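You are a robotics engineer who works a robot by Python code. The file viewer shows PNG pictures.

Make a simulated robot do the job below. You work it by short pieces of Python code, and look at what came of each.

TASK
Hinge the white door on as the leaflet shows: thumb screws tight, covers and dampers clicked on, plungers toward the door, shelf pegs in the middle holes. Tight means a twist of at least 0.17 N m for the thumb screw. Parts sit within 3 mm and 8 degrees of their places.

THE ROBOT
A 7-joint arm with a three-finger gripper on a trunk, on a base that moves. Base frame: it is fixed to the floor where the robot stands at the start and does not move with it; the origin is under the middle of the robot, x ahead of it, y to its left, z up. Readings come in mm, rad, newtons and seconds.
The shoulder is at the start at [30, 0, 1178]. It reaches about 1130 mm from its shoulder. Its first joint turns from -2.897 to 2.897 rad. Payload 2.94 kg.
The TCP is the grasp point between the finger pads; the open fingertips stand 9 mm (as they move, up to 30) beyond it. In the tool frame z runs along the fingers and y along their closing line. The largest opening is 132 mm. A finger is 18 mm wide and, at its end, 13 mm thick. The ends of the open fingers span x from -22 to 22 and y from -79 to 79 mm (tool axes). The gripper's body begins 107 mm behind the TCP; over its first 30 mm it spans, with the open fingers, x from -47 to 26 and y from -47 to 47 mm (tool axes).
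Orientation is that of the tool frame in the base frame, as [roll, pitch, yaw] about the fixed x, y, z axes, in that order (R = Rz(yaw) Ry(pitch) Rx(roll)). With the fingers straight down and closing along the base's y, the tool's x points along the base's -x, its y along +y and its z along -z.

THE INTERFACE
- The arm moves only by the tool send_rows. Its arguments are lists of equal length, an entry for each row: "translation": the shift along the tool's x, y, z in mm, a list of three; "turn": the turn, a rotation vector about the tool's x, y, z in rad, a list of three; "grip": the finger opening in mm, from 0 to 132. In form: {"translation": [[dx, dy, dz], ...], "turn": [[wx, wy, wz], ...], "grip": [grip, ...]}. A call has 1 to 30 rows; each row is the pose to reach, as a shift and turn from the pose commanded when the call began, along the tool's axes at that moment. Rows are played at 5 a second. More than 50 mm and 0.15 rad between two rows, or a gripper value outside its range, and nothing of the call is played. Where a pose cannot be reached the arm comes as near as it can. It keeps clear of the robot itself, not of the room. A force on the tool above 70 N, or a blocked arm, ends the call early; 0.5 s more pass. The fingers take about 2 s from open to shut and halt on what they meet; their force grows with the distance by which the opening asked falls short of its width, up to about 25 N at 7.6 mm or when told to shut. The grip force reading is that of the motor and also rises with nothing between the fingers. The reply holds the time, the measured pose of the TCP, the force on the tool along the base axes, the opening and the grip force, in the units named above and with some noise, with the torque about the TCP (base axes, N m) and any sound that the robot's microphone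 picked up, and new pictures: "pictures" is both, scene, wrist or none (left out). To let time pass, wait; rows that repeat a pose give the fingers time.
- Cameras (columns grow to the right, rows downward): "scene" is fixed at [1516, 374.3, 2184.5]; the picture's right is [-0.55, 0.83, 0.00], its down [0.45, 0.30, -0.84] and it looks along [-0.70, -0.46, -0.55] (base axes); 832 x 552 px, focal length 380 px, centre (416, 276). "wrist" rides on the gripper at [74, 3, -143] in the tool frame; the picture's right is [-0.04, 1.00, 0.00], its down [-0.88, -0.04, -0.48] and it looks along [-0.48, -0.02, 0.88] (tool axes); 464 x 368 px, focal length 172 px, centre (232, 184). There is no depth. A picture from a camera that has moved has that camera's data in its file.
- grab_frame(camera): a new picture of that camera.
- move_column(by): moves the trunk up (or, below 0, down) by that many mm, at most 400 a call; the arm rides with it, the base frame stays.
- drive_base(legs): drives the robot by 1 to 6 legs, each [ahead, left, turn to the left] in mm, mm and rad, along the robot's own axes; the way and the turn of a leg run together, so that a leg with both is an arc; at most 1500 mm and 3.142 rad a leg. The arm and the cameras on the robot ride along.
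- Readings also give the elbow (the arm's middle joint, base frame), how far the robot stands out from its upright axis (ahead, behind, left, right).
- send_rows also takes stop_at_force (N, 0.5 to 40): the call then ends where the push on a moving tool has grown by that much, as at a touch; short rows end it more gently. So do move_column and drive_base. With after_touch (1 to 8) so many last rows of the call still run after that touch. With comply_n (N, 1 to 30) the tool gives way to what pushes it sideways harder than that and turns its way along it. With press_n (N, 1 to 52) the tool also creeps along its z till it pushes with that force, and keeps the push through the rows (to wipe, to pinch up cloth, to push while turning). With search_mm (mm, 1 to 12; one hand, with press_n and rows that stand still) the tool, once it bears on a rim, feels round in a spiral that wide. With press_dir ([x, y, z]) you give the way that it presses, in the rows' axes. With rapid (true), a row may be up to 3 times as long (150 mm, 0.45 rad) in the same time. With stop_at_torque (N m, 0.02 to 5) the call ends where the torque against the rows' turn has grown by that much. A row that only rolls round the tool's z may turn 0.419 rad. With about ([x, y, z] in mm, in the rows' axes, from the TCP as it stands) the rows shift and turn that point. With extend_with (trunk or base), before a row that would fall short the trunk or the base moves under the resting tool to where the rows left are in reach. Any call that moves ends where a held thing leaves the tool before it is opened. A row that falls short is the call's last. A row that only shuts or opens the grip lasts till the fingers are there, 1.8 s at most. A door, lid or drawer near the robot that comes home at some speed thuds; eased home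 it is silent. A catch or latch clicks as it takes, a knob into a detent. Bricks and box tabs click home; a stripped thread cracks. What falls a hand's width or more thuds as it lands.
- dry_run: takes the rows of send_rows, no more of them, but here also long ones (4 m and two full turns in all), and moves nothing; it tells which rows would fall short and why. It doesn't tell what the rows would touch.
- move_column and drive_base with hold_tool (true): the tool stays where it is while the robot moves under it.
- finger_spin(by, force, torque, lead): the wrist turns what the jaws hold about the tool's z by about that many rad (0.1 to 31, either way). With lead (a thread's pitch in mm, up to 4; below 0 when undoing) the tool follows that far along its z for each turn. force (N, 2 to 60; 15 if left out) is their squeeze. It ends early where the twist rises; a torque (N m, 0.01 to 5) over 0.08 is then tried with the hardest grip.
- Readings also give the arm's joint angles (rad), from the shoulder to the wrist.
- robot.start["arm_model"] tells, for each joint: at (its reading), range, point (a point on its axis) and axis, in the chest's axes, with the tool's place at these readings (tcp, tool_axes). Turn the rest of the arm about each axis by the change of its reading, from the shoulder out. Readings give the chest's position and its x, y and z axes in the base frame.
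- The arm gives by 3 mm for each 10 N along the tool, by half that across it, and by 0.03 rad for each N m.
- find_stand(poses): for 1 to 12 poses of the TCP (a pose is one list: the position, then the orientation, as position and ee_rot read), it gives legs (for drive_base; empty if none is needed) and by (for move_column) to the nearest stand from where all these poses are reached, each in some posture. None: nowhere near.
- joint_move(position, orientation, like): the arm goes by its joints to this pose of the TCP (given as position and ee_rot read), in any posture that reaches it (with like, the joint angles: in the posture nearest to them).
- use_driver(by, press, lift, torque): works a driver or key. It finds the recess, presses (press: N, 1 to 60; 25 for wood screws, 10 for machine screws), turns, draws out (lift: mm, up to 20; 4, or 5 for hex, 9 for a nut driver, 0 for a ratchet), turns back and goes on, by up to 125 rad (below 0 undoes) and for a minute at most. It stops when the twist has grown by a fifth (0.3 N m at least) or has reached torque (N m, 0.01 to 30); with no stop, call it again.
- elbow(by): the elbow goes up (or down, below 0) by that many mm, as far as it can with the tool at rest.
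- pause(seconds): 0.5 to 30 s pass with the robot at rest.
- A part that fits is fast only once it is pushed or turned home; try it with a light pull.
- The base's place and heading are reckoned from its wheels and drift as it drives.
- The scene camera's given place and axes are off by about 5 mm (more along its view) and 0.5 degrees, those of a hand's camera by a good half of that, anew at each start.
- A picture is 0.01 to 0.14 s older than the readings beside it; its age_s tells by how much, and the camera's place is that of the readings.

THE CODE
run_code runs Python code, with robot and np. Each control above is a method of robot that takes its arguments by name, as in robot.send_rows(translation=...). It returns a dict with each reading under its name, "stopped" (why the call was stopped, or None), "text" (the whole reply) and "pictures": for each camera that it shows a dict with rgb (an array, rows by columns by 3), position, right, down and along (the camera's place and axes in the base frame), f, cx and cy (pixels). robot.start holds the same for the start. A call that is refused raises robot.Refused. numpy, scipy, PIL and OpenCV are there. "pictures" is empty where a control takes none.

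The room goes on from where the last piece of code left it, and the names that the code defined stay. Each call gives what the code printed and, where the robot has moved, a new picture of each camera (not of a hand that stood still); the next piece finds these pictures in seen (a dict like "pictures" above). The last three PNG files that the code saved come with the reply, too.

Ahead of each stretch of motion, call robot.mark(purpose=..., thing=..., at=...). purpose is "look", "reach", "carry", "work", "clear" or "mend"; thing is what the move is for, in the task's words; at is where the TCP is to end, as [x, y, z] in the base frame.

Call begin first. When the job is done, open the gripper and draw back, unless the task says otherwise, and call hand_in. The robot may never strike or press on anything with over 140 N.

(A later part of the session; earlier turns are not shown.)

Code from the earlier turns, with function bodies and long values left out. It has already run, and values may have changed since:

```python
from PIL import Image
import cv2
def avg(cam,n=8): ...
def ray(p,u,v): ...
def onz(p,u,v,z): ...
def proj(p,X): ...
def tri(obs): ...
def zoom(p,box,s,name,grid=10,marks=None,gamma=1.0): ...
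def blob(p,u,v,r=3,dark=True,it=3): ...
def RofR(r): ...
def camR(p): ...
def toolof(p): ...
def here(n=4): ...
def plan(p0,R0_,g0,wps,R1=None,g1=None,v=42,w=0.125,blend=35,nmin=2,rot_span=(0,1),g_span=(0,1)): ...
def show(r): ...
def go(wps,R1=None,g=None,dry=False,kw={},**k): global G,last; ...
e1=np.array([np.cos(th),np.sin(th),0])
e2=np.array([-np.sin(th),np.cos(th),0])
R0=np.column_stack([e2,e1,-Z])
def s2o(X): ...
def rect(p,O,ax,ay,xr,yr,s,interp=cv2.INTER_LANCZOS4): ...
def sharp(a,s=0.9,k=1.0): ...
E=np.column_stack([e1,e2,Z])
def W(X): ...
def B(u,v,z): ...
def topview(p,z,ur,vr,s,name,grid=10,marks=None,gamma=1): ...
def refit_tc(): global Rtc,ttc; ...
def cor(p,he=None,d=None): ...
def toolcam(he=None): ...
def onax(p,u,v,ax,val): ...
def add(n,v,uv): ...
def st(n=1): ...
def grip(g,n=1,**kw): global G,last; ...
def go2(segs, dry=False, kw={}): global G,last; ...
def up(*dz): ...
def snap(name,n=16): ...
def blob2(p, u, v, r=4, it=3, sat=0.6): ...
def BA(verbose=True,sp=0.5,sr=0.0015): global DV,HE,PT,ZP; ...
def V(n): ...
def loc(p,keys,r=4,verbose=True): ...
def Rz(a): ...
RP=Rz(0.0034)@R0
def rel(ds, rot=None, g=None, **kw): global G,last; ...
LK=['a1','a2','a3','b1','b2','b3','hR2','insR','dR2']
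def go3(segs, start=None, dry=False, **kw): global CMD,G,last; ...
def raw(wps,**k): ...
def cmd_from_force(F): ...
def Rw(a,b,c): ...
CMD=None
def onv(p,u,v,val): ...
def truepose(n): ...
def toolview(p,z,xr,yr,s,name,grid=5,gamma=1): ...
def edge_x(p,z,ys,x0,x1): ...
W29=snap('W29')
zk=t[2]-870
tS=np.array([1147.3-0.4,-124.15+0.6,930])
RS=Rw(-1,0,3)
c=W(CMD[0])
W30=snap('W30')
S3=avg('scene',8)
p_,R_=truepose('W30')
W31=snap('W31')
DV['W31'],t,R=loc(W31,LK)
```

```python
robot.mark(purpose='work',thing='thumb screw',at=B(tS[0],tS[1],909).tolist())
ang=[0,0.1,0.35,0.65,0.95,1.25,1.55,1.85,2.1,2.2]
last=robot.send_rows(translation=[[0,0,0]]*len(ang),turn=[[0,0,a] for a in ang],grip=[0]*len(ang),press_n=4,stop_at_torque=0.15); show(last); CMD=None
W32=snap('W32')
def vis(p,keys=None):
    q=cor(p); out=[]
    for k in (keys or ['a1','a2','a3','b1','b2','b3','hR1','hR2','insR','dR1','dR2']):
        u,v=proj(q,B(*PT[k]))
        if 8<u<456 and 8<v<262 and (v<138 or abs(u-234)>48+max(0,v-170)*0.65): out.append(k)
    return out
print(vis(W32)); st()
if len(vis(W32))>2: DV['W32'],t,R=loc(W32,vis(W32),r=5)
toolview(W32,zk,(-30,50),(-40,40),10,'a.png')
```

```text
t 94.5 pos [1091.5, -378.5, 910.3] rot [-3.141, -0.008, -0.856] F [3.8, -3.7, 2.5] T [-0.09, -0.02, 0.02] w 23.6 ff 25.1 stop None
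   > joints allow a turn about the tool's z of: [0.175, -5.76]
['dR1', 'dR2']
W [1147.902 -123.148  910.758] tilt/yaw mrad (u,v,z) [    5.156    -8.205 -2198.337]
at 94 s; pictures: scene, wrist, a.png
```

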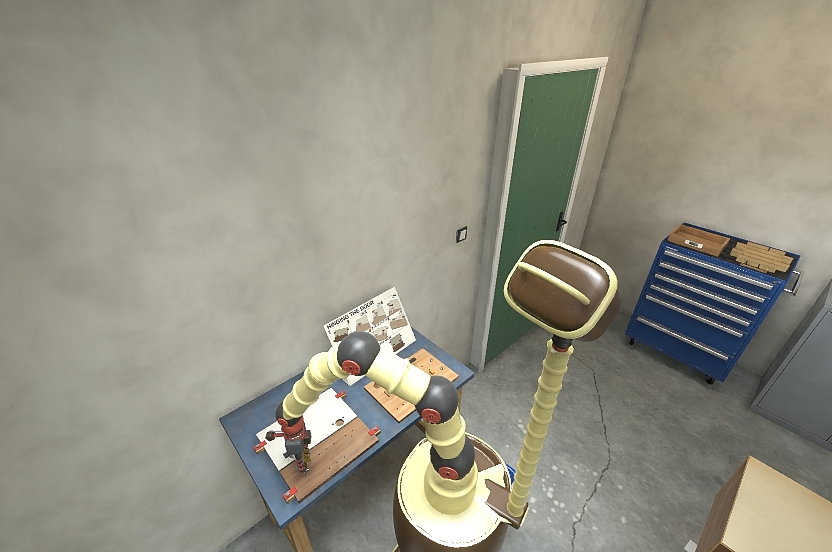

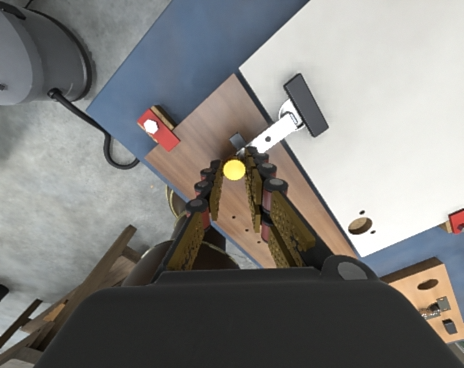

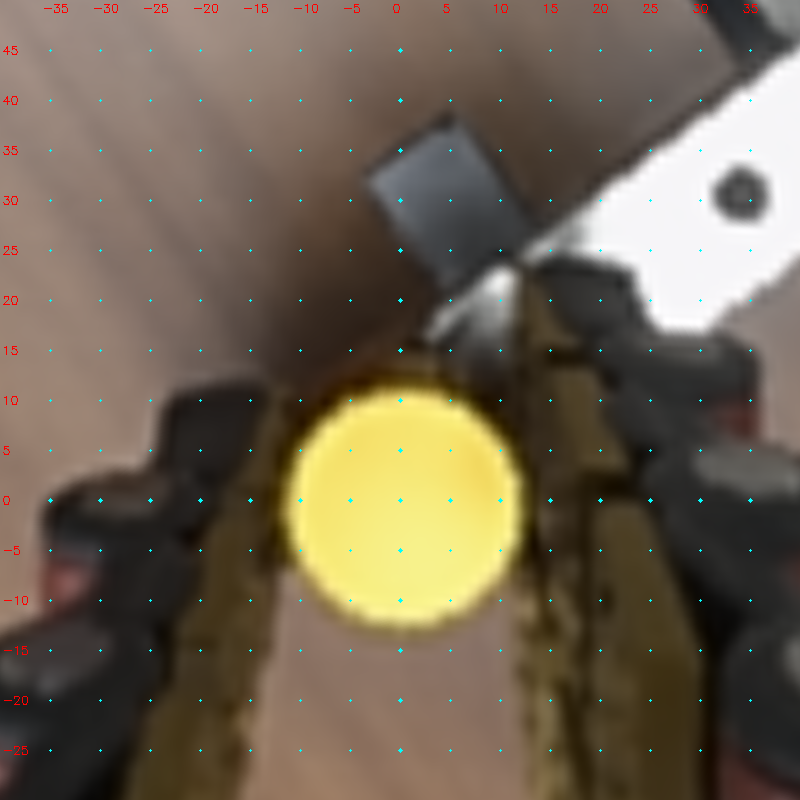

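```python
last=robot.finger_spin(by=16,force=15,torque=0.23,lead=0.8); show(last); G=last['grip_width']; st()
W33=snap('W33'); toolview(W33,zk,(-30,50),(-40,40),10,'a.png')
if len(vis(W33))>2: DV['W33'],t,R=loc(W33,vis(W33),r=5)
```

```text
t 136.9 pos [1089.0, -380.3, 907.9] rot [-3.141, 0.003, 1.982] F [0.2, -0.4, -0.1] T [-0.01, 0.01, 0.0] w 35.4 ff 0.1 stop None
   > mean force: [0.95, 0.57, 0.06]
   > fingers rolled: 16.005
   > strokes: 7
W [1146.64  -125.094  908.956] tilt/yaw mrad (u,v,z) [ -1.471  -0.982 637.94 ]
loc: TCP [1147.201 -125.124  908.376] rot [ -1.178  -0.714 637.933] corr [ 0.56 -0.03 -0.58] [ 0.191  0.341 -0.007] res px [0.046 0.066 0.018 0.065 0.07  0.066 0.046 0.064 0.106 0.042 0.048]
at 137 s; pictures: scene, wrist, a.png
```

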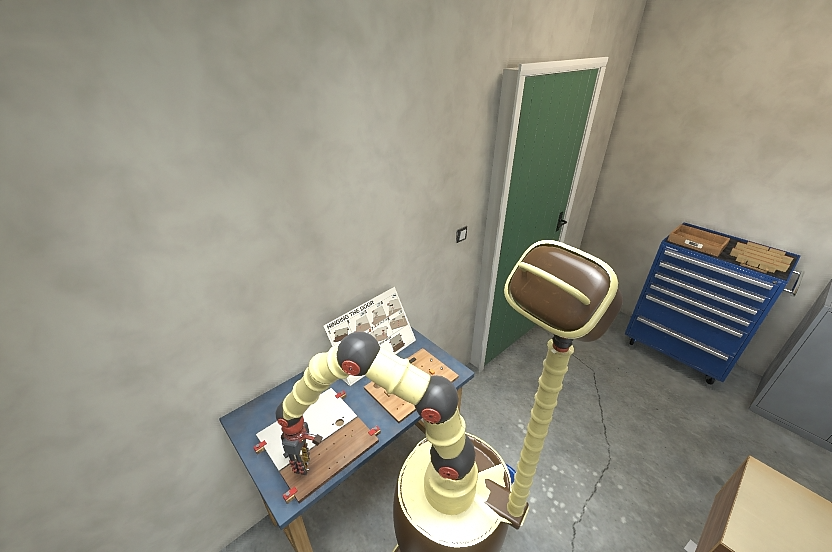

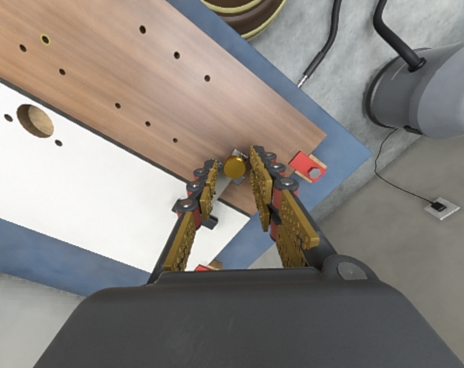

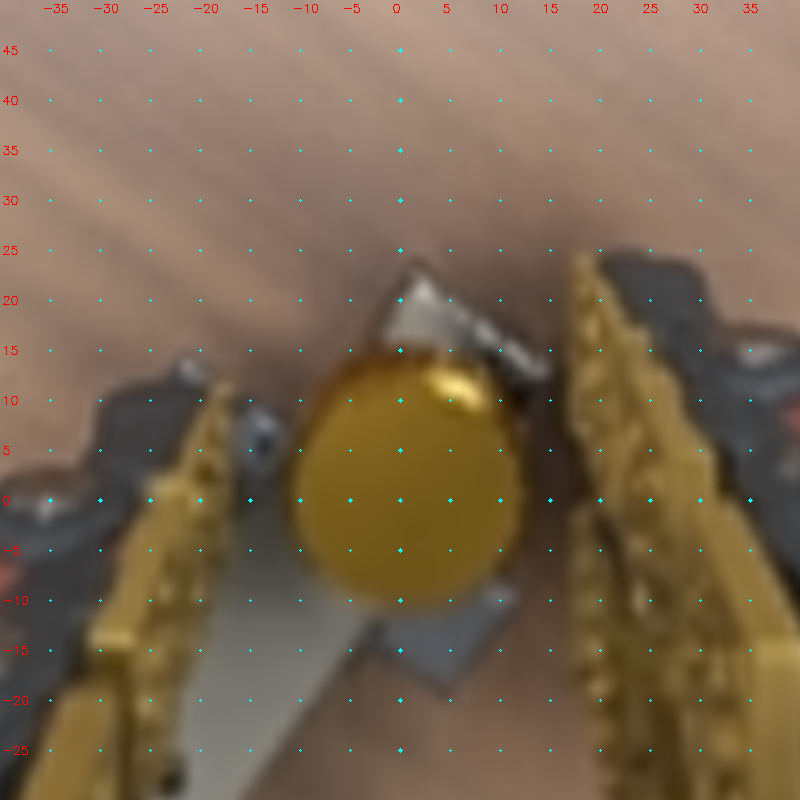

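```python
import time; t0=time.time()
last=robot.finger_spin(by=25,force=15,torque=0.23,lead=0.8); show(last); G=last['grip_width']; st(); print(time.time()-t0)
W34=snap('W34'); toolview(W34,zk,(-30,50),(-40,40),10,'a.png')
if len(vis(W34))>2: DV['W34'],t,R=loc(W34,vis(W34),r=5); print('axis in tool',R.T@(B(1147.3,-124.1,t[2]-zk)-B(*t)))
```

```text
t 174.0 pos [1090.5, -379.5, 913.7] rot [-3.138, -0.012, 3.076] F [-0.2, -0.3, -0.3] T [0.02, 0.01, 0.01] w 35.0 ff 0.0 stop the twist at the wrist rose to the torque asked for
   > mean force: [-0.2, 0.11, 0.21]
   > fingers rolled: 8.133
   > strokes: 7
   > stopped: the twist at the wrist rose to the torque asked for
W [1147.674 -125.565  914.082] tilt/yaw mrad (u,v,z) [   5.402   12.974 1733.532]
49.05347275733948
loc: TCP [1147.701 -125.253  913.918] rot [   5.528   12.968 1732.935] corr [ 0.027  0.311 -0.164] [ 0.071  0.08  -0.597] res px [0.007 0.009 0.047 0.063 0.163 0.049]
axis in tool [-0.068  1.289 23.455]
at 174 s; pictures: scene, wrist, a.png
```

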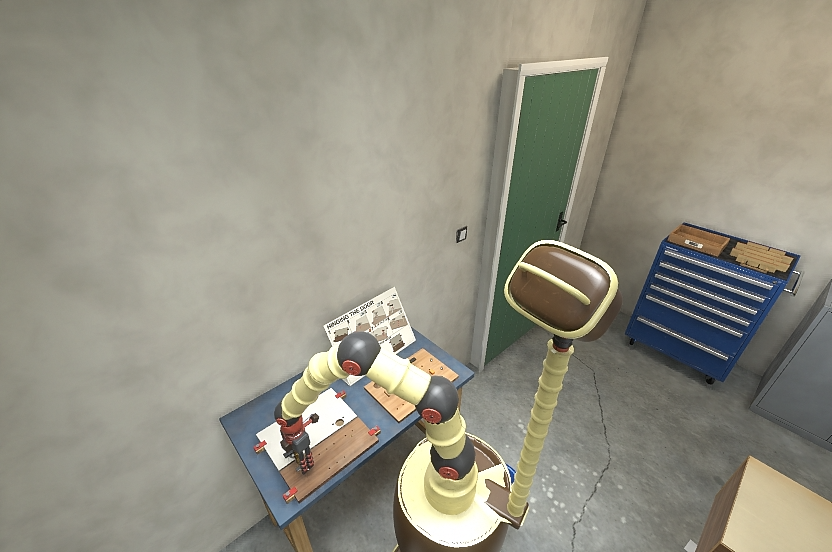

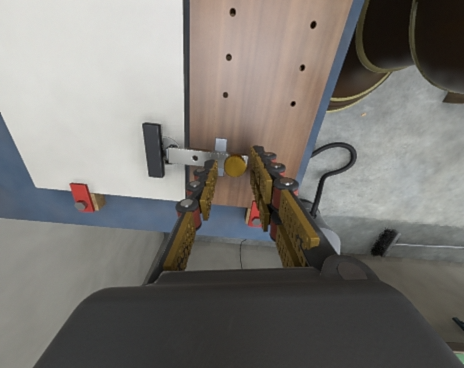

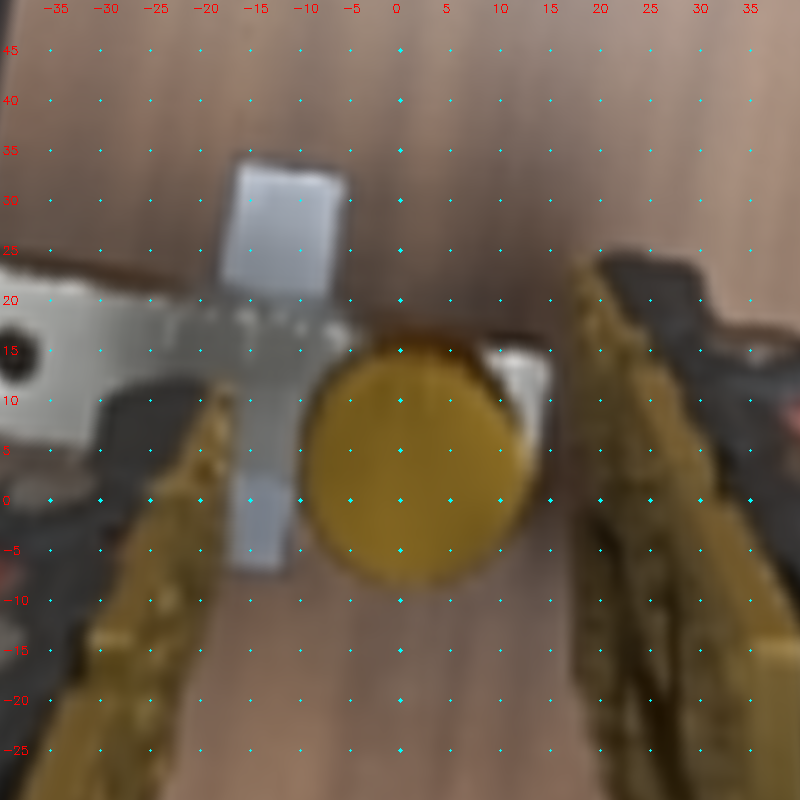

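```python
RT=Rz(1.733)@R0
go3([raw([(1147.4,-124.4,910),(1147.35,-124.3,906.7)],R=RT,g=31),raw([(1147.35,-124.3,906.7)]*3,g=0)],start=truepose('W34')); st()
W35=snap('W35'); DV['W35'],t,R=loc(W35,vis(W35),r=5); toolview(W35,zk,(-30,50),(-40,40),10,'a.png')
ang=[0.005,0.01,0.015,0.02,0.025,0.03,0.03,0.03]
last=robot.send_rows(translation=[[0,0,0]]*len(ang),turn=[[0,0,a] for a in ang],grip=[0]*len(ang),stop_at_torque=0.25); show(last); CMD=None; st()
W36=snap('W36'); DV['W36'],t,R=loc(W36,vis(W36),r=5)
```

```text
t 176.1 pos [1089.0, -379.1, 907.0] rot [-3.139, -0.001, 3.08] F [-0.2, -2.5, 0.1] T [0.02, 0.01, 0.01] w 23.5 ff 24.8 stop None
   > mean force: [0.03, -2.03, 0.08]
   > joints allow a turn about the tool's z of: [4.189, -1.745]
rows 5 actual-cmd [ 0.934  1.094 -0.097] [-3.562  1.362  1.687]
W [1148.284 -123.206  906.603] tilt/yaw mrad (u,v,z) [  -1.442    4.09  1734.685]
loc: TCP [1147.807 -124.305  906.527] rot [  -1.494    4.763 1735.049] corr [-0.476 -1.099 -0.076] [-0.48   0.348  0.364] res px [0.029 0.013 0.04  0.096 0.054]
t 178.6 pos [1089.0, -379.1, 907.3] rot [-3.141, 0.0, 3.048] F [1.0, -3.4, 0.0] T [-0.04, -0.03, 0.07] w 23.5 ff 24.8 stop None
   > mean force: [0.21, -2.38, -0.08]
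   > joints allow a turn about the tool's z of: [4.014, -1.745]
W [1148.043 -123.725  907.501] tilt/yaw mrad (u,v,z) [  -4.837    1.145 1703.188]
loc: TCP [1147.743 -124.317  907.218] rot [  -5.055    1.527 1702.209] corr [-0.3   -0.592 -0.283] [-0.38   0.075 -0.98 ] res px [0.052 0.043 0.043 0.038 0.049]
at 179 s; pictures: scene, wrist, a.png
```

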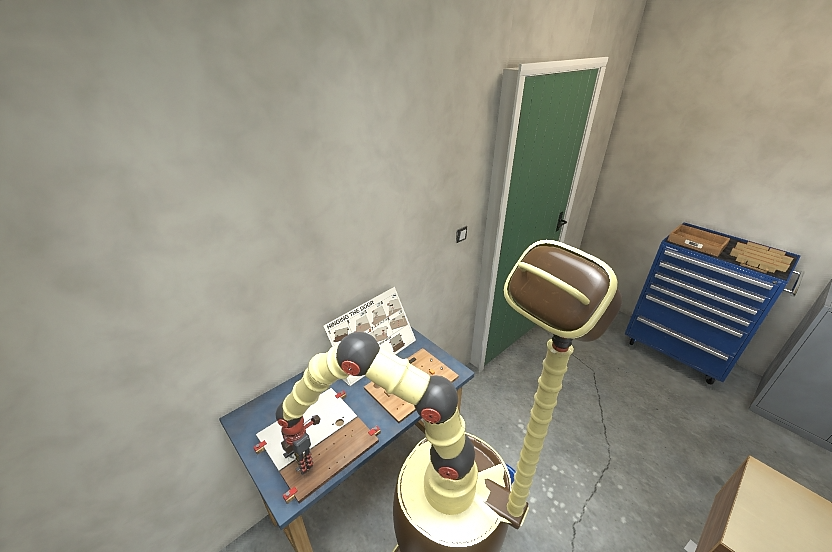

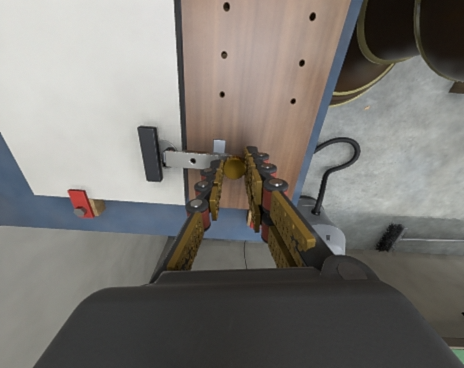

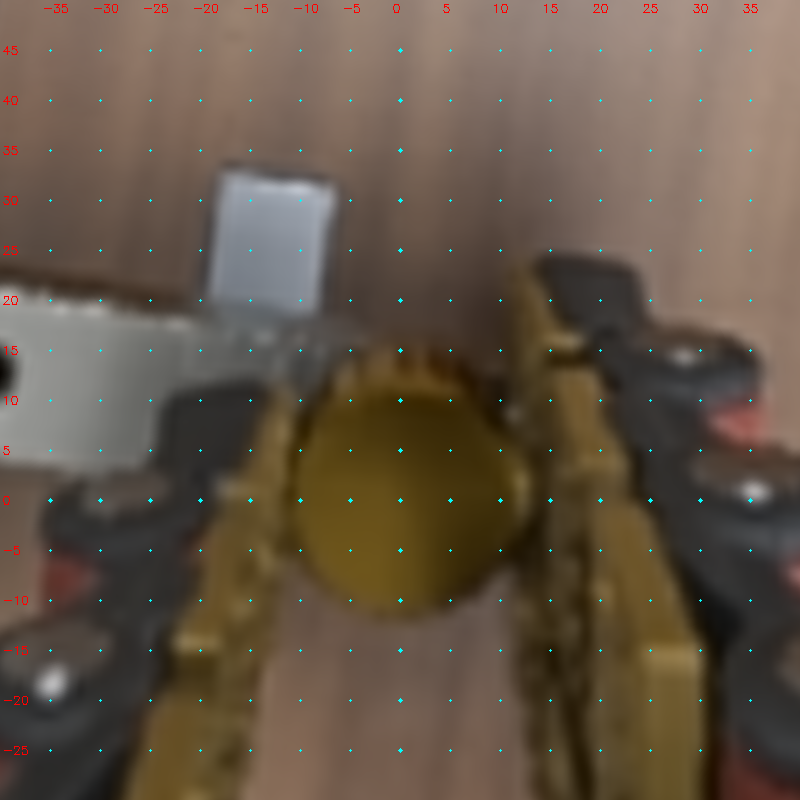

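```python
ang=list(np.arange(1,26)*0.025)
last=robot.send_rows(translation=[[0,0,0.5]]*len(ang),turn=[[0,0,a] for a in ang],grip=[0]*len(ang),stop_at_torque=0.17); show(last); CMD=None; st()
W37=snap('W37'); DV['W37'],t,R=loc(W37,vis(W37),r=5); toolview(W37,zk,(-30,50),(-40,40),10,'a.png')
```

```text
t 186.4 pos [1089.2, -378.9, 907.9] rot [-3.141, 0.001, 2.426] F [0.6, 0.8, 4.8] T [-0.03, -0.03, 0.14] w 23.0 ff 24.7 stop None
   > joints allow a turn about the tool's z of: [3.491, -2.443]
W [1147.235 -124.245  908.288] tilt/yaw mrad (u,v,z) [  -3.34     1.605 1083.693]
loc: TCP [1147.714 -124.749  907.673] rot [  -4.453    2.312 1082.37 ] corr [ 0.479 -0.504 -0.615] [-1.254  0.028 -1.322] res px [0.102 0.097 0.049 0.097 0.11  0.149]
at 186 s; pictures: scene, wrist, a.png
```

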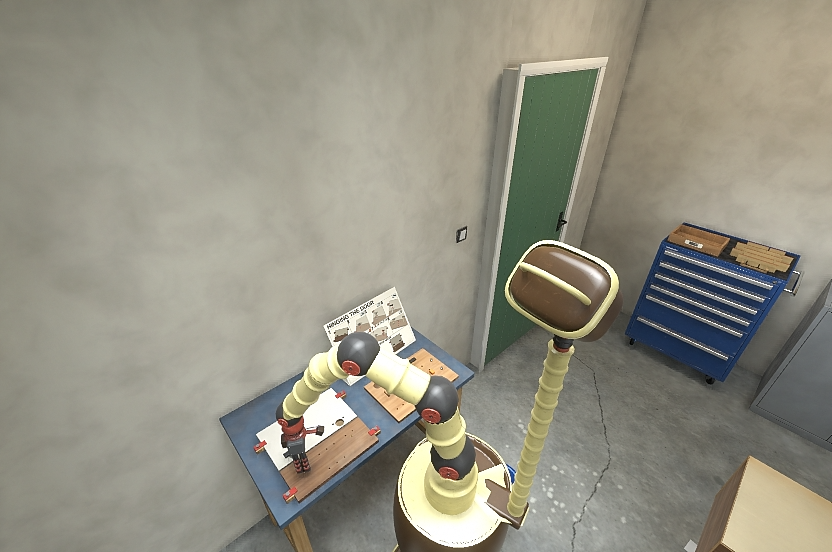

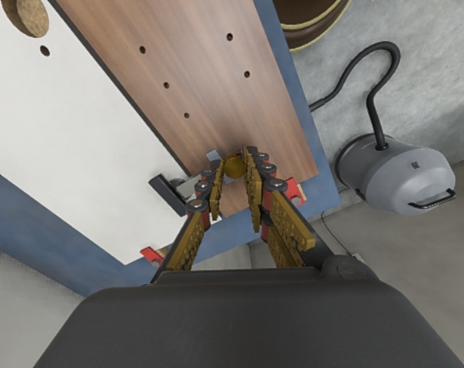

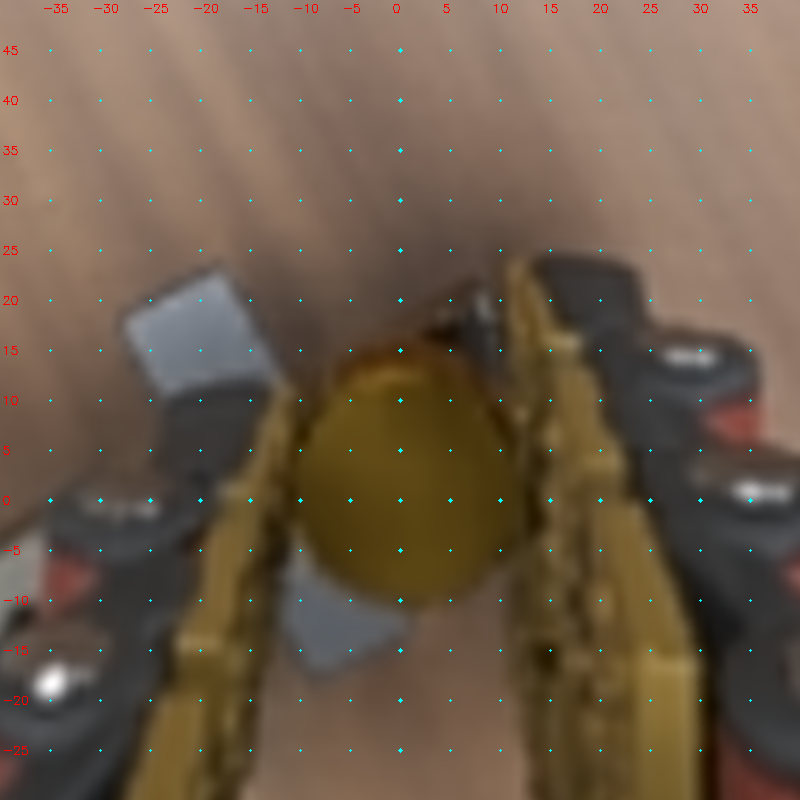

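```python
p_,R_=truepose('W37'); RT=Rz(1.083)@R0
go3([raw([(1147.6,-124.5,907)],R=RT,g=31),raw([(1147.6,-124.5,907)],g=31),raw([(1147.5,-124.2,904),(1147.5,-124.2,902.7)]),raw([(1147.5,-124.2,902.7)]*3,g=0)],start=(p_-[0.1,0.1,1.4],R_)); st()
W38=snap('W38'); DV['W38'],t,R=loc(W38,vis(W38),r=5); toolview(W38,t[2]-883.2,(-30,50),(-40,40),10,'a.png')
```

```text
t 188.8 pos [1090.5, -378.7, 901.6] rot [3.133, 0.001, 2.424] F [-3.0, -1.3, -0.4] T [-0.06, 0.04, -0.03] w 23.9 ff 25.2 stop None
   > mean force: [-2.72, -1.89, 0.3]
   > joints allow a turn about the tool's z of: [3.491, -2.443]
rows 7 actual-cmd [ 0.371 -0.824  0.134] [ 5.024 -2.964 -3.137]
W [1147.871 -125.024  902.834] tilt/yaw mrad (u,v,z) [   2.917   -5.388 1079.86 ]
loc: TCP [1147.81  -125.045  902.15 ] rot [   2.212   -4.9   1079.508] corr [-0.062 -0.021 -0.684] [-0.814  0.054 -0.354] res px [0.037 0.008 0.094 0.103 0.071 0.03 ]
at 189 s; pictures: scene, wrist, a.png
```

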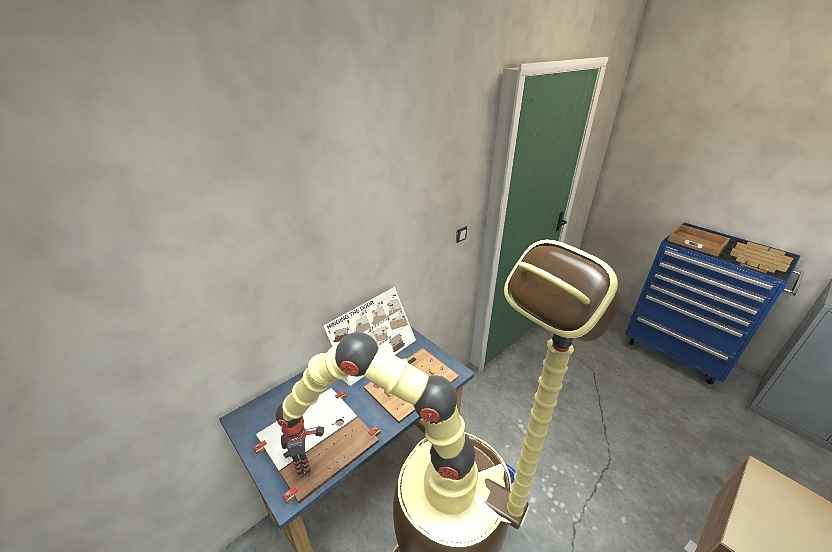

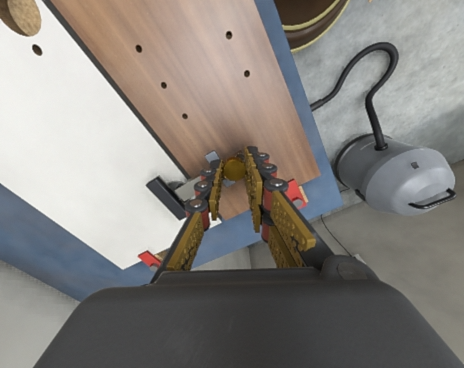

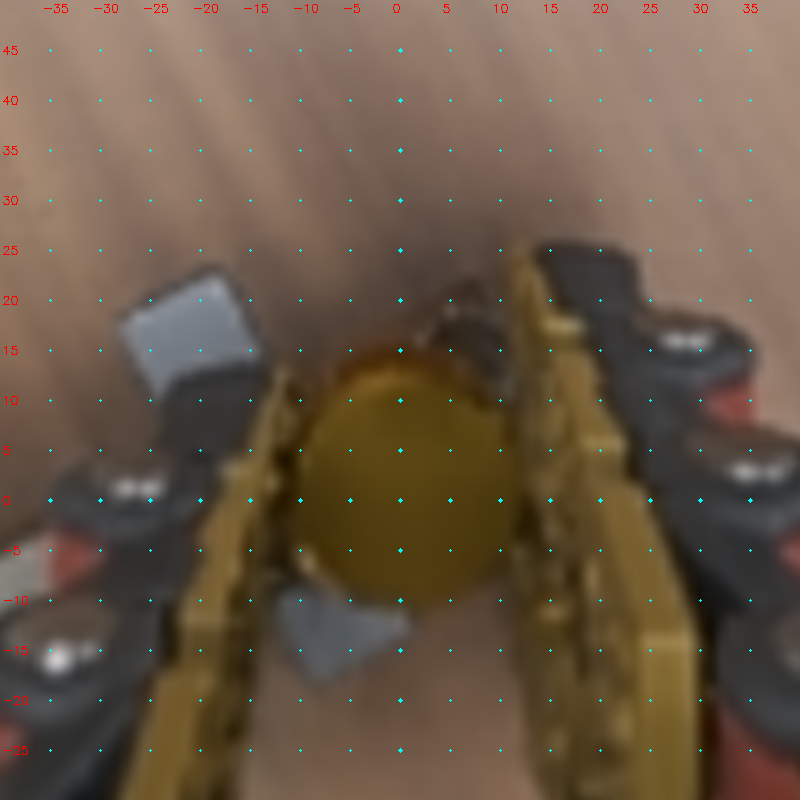

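```python
ang=list(np.arange(1,16)*0.04)
last=robot.send_rows(translation=[[0,0,0]]*len(ang),turn=[[0,0,a] for a in ang],grip=[0]*len(ang),stop_at_torque=0.24); show(last); CMD=None; st()
W39=snap('W39'); DV['W39'],t,R=loc(W39,vis(W39),r=5); toolview(W39,t[2]-883.2,(-30,50),(-40,40),10,'a.png')
```

```text
t 193.9 pos [1090.1, -378.1, 901.4] rot [3.139, 0.0, 1.827] F [0.9, -2.9, -0.7] T [-0.09, -0.07, 0.14] w 23.9 ff 24.6 stop None
   > joints allow a turn about the tool's z of: [2.793, -2.967]
W [1146.274 -125.337  902.062] tilt/yaw mrad (u,v,z) [ -2.099   1.604 483.202]
loc: TCP [1147.051 -124.691  901.731] rot [  0.109   0.312 483.853] corr [ 0.777  0.646 -0.332] [ 2.43  -0.718  0.65 ] res px [0.036 0.089 0.045 0.021 0.03  0.062 0.107 0.061 0.059 0.117 0.053]
at 194 s; pictures: scene, wrist, a.png
```

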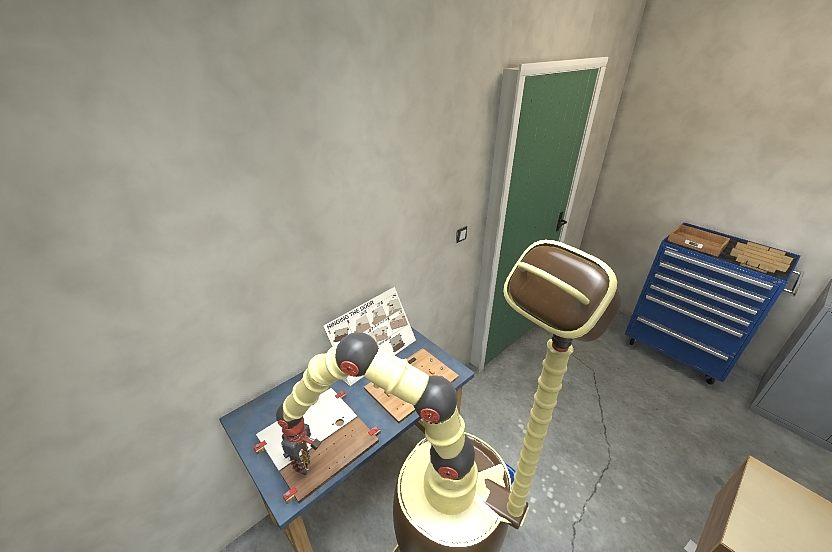

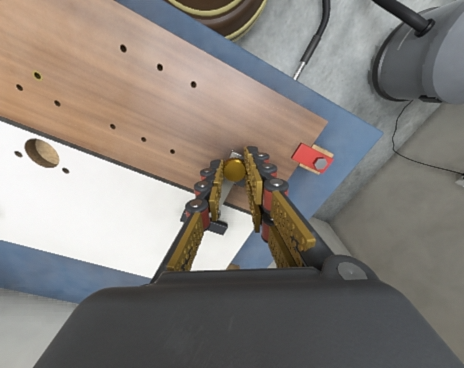

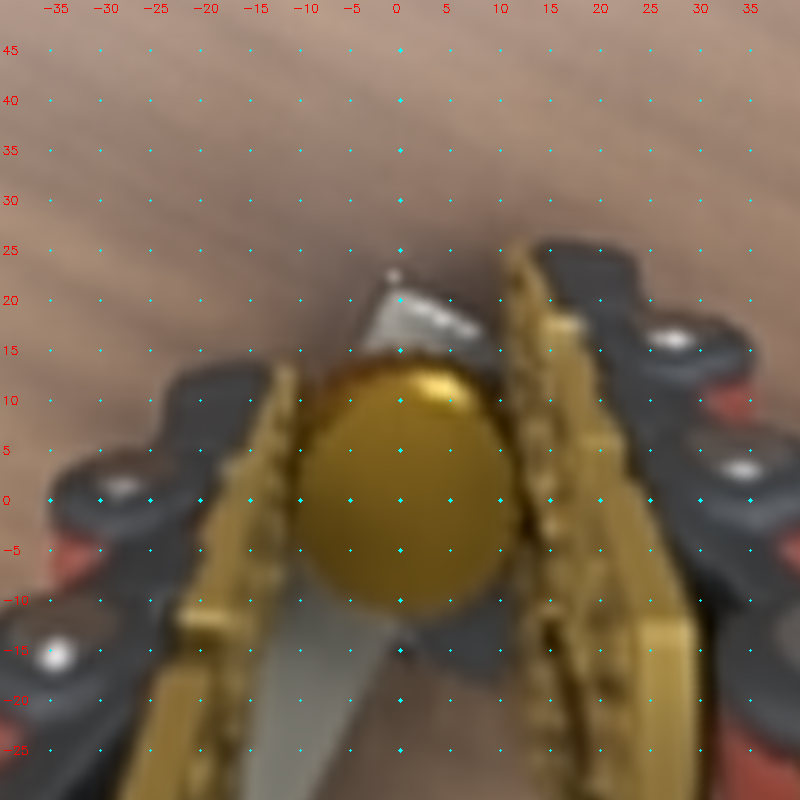

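```python
for i in range(4):
    r_=robot.pause(seconds=0.5); print(r_['t'],r_['torque'],r_['ft_force'],r_['grip_width'],r_['ee_rot'])
print(r_['text'])
ims=[]
for n in('W35','W36','W37','W38','W39'):
    q=V(n); a=rect(q,[0,0,883],e1,-e2,(1129,1166),(106,143),9,cv2.INTER_CUBIC); ims.append(255*(np.clip(a,0,255)/255)**0.6)
Image.fromarray(np.hstack(ims).astype(np.uint8)).save('a.png')
```

```text
194.4 [-0.06, -0.01, 0.12] [1.2, -1.9, 0.4] 23.9 [3.139, 0.0, 1.827]
194.9 [-0.07, 0.0, 0.1] [1.1, -3.5, 0.8] 23.9 [3.14, 0.002, 1.826]
195.4 [-0.06, -0.07, 0.1] [0.5, -2.9, -0.7] 23.9 [3.14, 0.002, 1.826]
195.9 [-0.05, -0.03, 0.06] [0.8, -3.1, 0.0] 23.9 [3.14, 0.002, 1.826]
t: 195.9
position: [1090.1, -378.1, 901.4]
ee_rot: [3.14, 0.002, 1.826]
ft_force: [0.8, -3.1, 0.0]
mean force: [0.77, -3.12, 0.54]
torque: [-0.05, -0.03, 0.06]
grip_width: 23.9
finger_force: 24.8
joint angles: [1.237, 0.257, 0.66, 1.656, 0.003, 0.564, 0.08]
elbow: [1000.6, -131.8, 1500.1]
trunk travel left (down, up): [-242.0, 298.0]
robot x, y, heading: [886.2, 112.9, 0.004]
stands out: [270.0, 279.0, 270.0, 555.0]
chest position: [887.4, 109.4, 1177.6]
chest axes: [[1.0, 0.0048, -0.002], [-0.0047, 1.0, 0.0035], [0.002, -0.0035, 1.0]]
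at 196 s; pictures: scene, wrist, a.png
```

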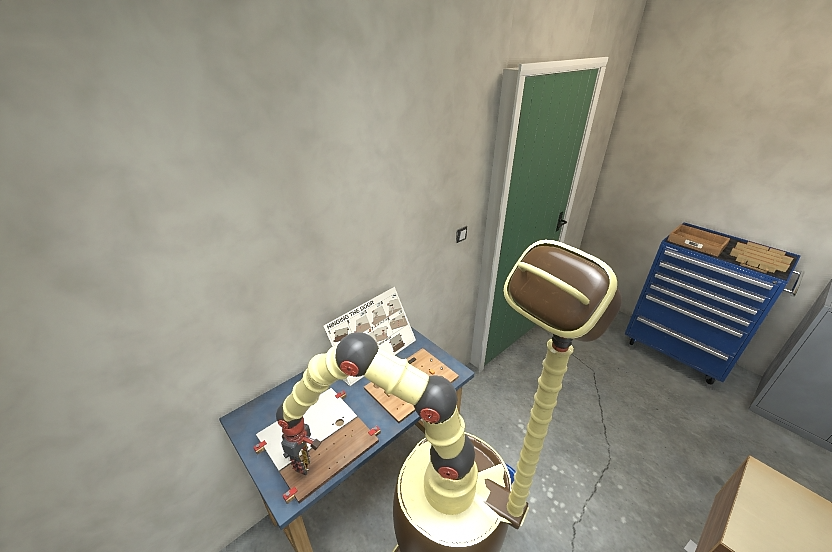

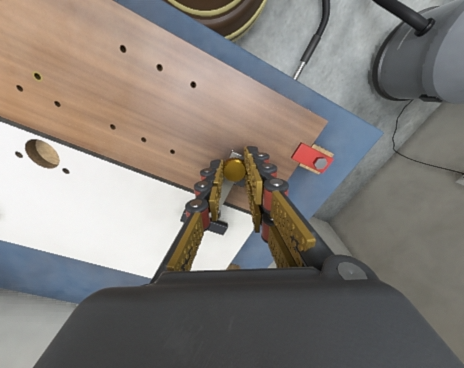

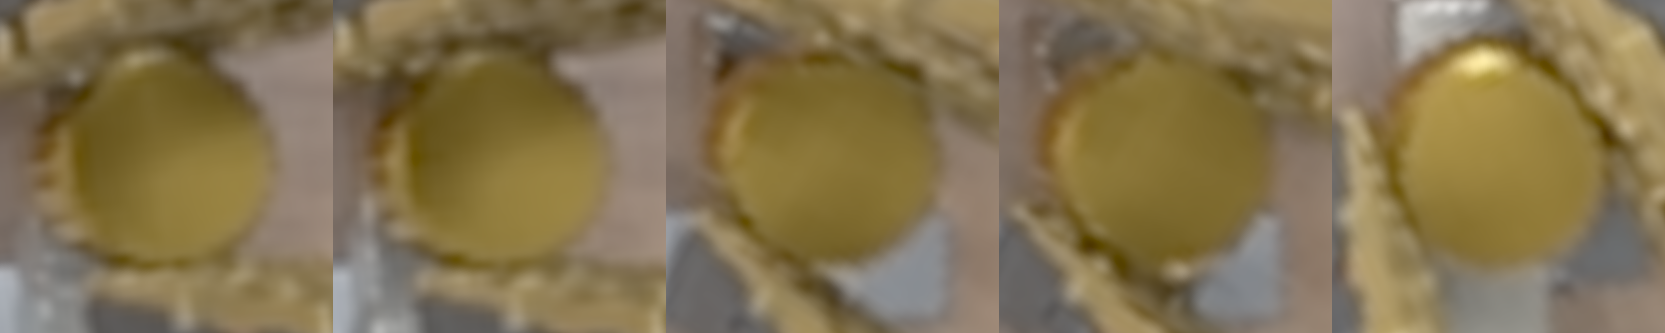

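```python
r_=robot.pause(seconds=3); print(r_['t'],r_['torque'])
ang=list(np.arange(1,7)*0.08)
last=robot.send_rows(translation=[[0,0,-0.4]]*len(ang),turn=[[0,0,a] for a in ang],grip=[0]*len(ang),stop_at_torque=0.19); show(last); CMD=None; st()
```

```text
198.9 [-0.03, -0.04, 0.08]
t 201.8 pos [1090.2, -377.9, 901.3] rot [3.14, 0.001, 1.351] F [-1.9, -1.7, 0.8] T [0.0, 0.13, 0.17] w 23.9 ff 25.5 stop None
   > joints allow a turn about the tool's z of: [2.443, -3.491]
W [1147.852 -124.376  902.855] tilt/yaw mrad (u,v,z) [-1.715 -1.586  4.809]
at 202 s; pictures: scene, wrist
```

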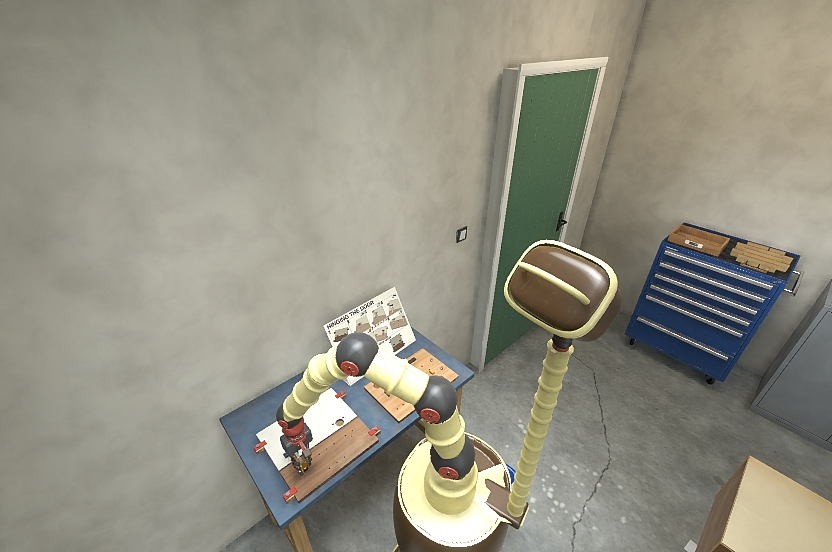

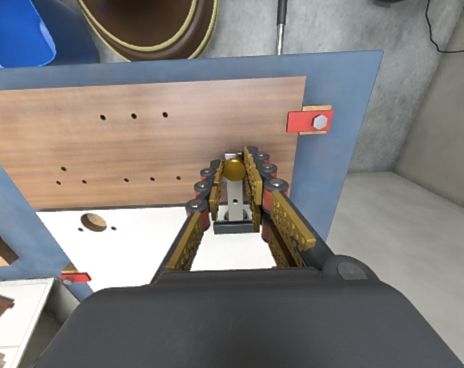

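```python
W40=snap('W40',32); DV['W40'],t,R=loc(W40,vis(W40),r=5)
def unroll(n,c=(1147.3,-124.1),r=12,zr=(872,886),half=1.3,a0=None):
    q=V(n); d=W(q['position'])[:2]-c
    if a0 is None: a0=np.arctan2(d[1],d[0])
    A=a0+np.linspace(-half,half,520); zs=np.linspace(zr[1],zr[0],120)
    X=np.stack(np.broadcast_arrays(c[0]+r*np.cos(A)[None],c[1]+r*np.sin(A)[None],zs[:,None]),-1)@E.T
    uv=(proj(q,X)-.5).astype(np.float32); return cv2.remap(q['rgb'].astype(np.float32),uv[...,0],uv[...,1],cv2.INTER_LANCZOS4),A
ims=[]
for n in('W35','W36','W37','W38','W39','W40'):
    a,A=unroll(n,a0=1.57+1.72 if n in('W35','W36') else None); ims.append(255*(np.clip(a,0,255)/255)**0.6)
    s=a[45:85,:,0].mean(0); s=s-cv2.GaussianBlur(s[None],(0,0),25)[0]; w=np.exp(-((A-A.mean())/0.45)**2)
    sp=np.array([(s*w*np.exp(-1j*k*A)).sum()/w.sum() for k in range(10,40)]); k=np.argmax(abs(sp))
    print(n,k+10,abs(sp[k]),[(kk,round(abs(sp[kk-10]),2),round(np.angle(sp[kk-10])/kk,3)) for kk in(18,20,24)])
Image.fromarray(np.vstack(ims).astype(np.uint8)).resize((1040,1440)).save('a.png')
```

```text
loc: TCP [1146.907 -124.372  901.977] rot [-2.618 -1.442  5.127] corr [-0.944  0.004 -0.879] [-0.904  0.143  0.318] res px [0.018 0.039 0.054 0.051 0.073 0.083 0.107 0.035 0.203 0.269 0.119]
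W35 19 4.243264856635776 [(18, np.float64(4.04), np.float64(-0.009)), (20, np.float64(4.17), np.float64(-0.032)), (24, np.float64(2.3), np.float64(-0.039))]
W36 19 3.837778218900442 [(18, np.float64(3.83), np.float64(0.016)), (20, np.float64(3.58), np.float64(-0.013)), (24, np.float64(1.01), np.float64(-0.029))]
W37 21 0.9608367307433024 [(18, np.float64(0.74), np.float64(-0.063)), (20, np.float64(0.95), np.float64(0.012)), (24, np.float64(0.56), np.float64(0.074))]
W38 16 0.7740397984548375 [(18, np.float64(0.55), np.float64(-0.068)), (20, np.float64(0.66), np.float64(0.032)), (24, np.float64(0.53), np.float64(0.101))]
W39 22 1.4175170746832844 [(18, np.float64(1.2), np.float64(0.031)), (20, np.float64(1.34), np.float64(0.152)), (24, np.float64(1.34), np.float64(0.045))]
W40 14 3.7838618623505944 [(18, np.float64(2.03), np.float64(0.132)), (20, np.float64(0.8), np.float64(-0.103)), (24, np.float64(2.3), np.float64(0.119))]
at 202 s; pictures: a.png
```

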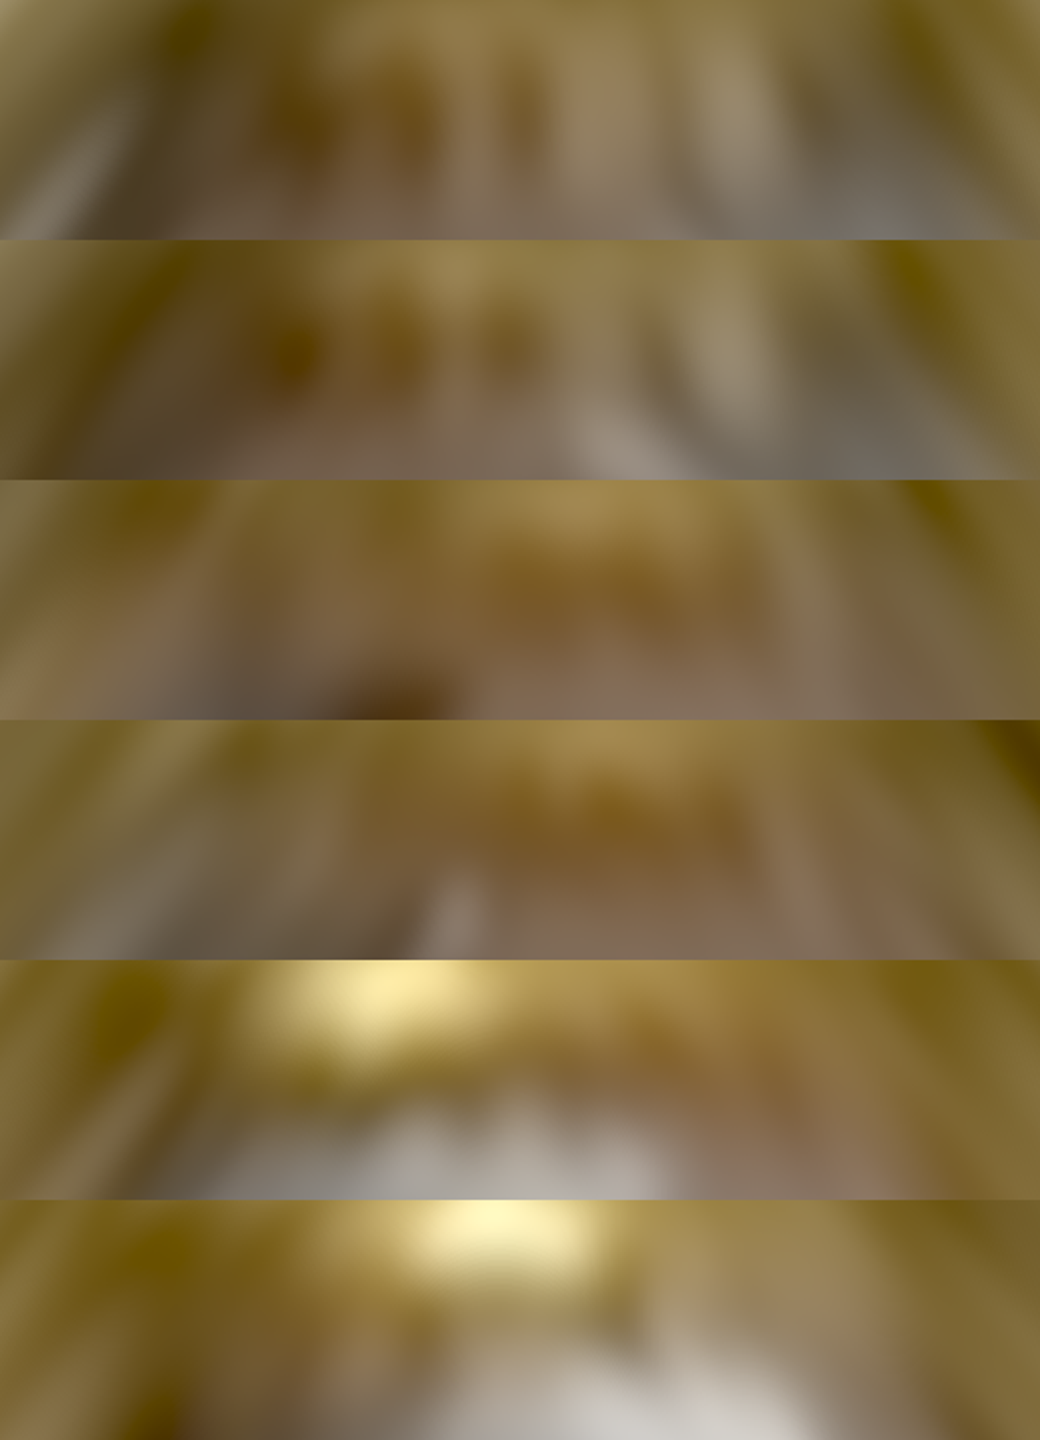

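```python
def base_t(n=3):
    return [robot.pause(seconds=0.5)['torque'][2] for i in range(n)]
b=base_t(2); print(b)
ang=list(np.arange(1,11)*0.1)
last=robot.send_rows(translation=[[0,0,0]]*len(ang),turn=[[0,0,a] for a in ang],grip=[0]*len(ang),stop_at_torque=float(max(0.05,0.23-np.mean(b)))); show(last); CMD=None; st()
```

```text
[0.14, 0.09]
t 204.5 pos [1090.3, -378.0, 901.3] rot [-3.139, -0.008, 1.06] F [-1.1, 1.6, -0.1] T [0.05, -0.01, -0.1] w 23.9 ff 24.9 stop stopped in row 4: the torque grew by the amount asked; the commanded pose is now the measured one
   > joints allow a turn about the tool's z of: [2.094, -3.84]
   > stopped in row 4: the torque grew by the amount asked; the commanded pose is now the measured one
W [1146.459 -123.127  901.917] tilt/yaw mrad (u,v,z) [   9.077    2.795 -280.821]
at 204 s; pictures: scene, wrist
```

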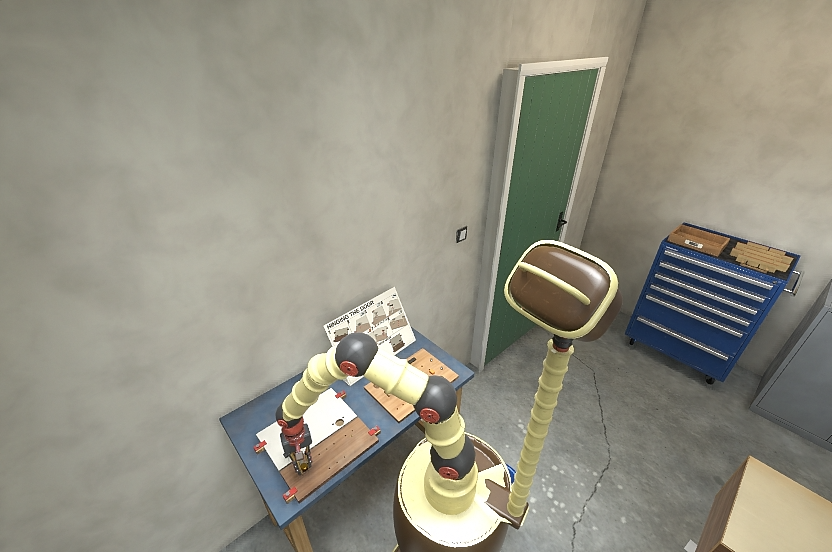

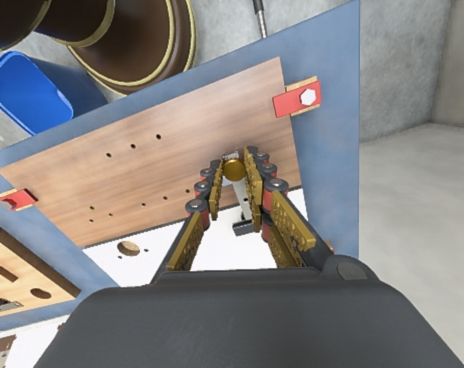

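```python
ang=[0.06,0.14,0.22,0.30,0.37,0.43,0.48,0.51]; gs=[0,0,0,36,36,36,36,36]
last=robot.send_rows(translation=[[0,0,-0.3]]*len(ang),turn=[[0,0,a] for a in ang],grip=gs); show(last); G=36; CMD=None; a=st()
W41=snap('W41')
robot.mark(purpose='reach',thing='damper',at=B(542.3,-147.7,887).tolist())
go3([dict(wps=[a+[0,0,32],(590,-145,930),(542.3,-147.7,910)],R=RP,g=34,blend=14,rot_span=(0.05,0.8)),raw([(542.3,-147.7,908),(542.3,-147.7,907)])]); st()
W42=snap('W42'); zoom(W42,(60,40,420,260),5,'b.png',grid=20)
```

```text
t 206.4 pos [1088.9, -378.5, 902.6] rot [-3.133, -0.002, 0.555] F [-0.7, 0.5, 0.9] T [0.01, 0.04, -0.02] w 35.6 ff 0.0 stop None
   > joints allow a turn about the tool's z of: [1.571, -4.363]
W [1147.006 -122.124  902.303] tilt/yaw mrad (u,v,z) [   5.696    7.629 -790.107]
t 211.2 pos [494.0, -268.0, 902.8] rot [3.134, 0.0, 1.349] F [0.2, -0.4, 0.3] T [0.01, 0.01, 0.0] w 35.6 ff 0.0 stop None
   > joints allow a turn about the tool's z of: [3.491, -2.269]
rows 20 actual-cmd [-0.177 -1.868 -3.286] [ 0.003 -6.719 -0.549]
W [ 542.123 -149.568  903.714] tilt/yaw mrad (u,v,z) [-0.008 -6.719  2.851]
at 211 s; pictures: scene, wrist, b.png
```

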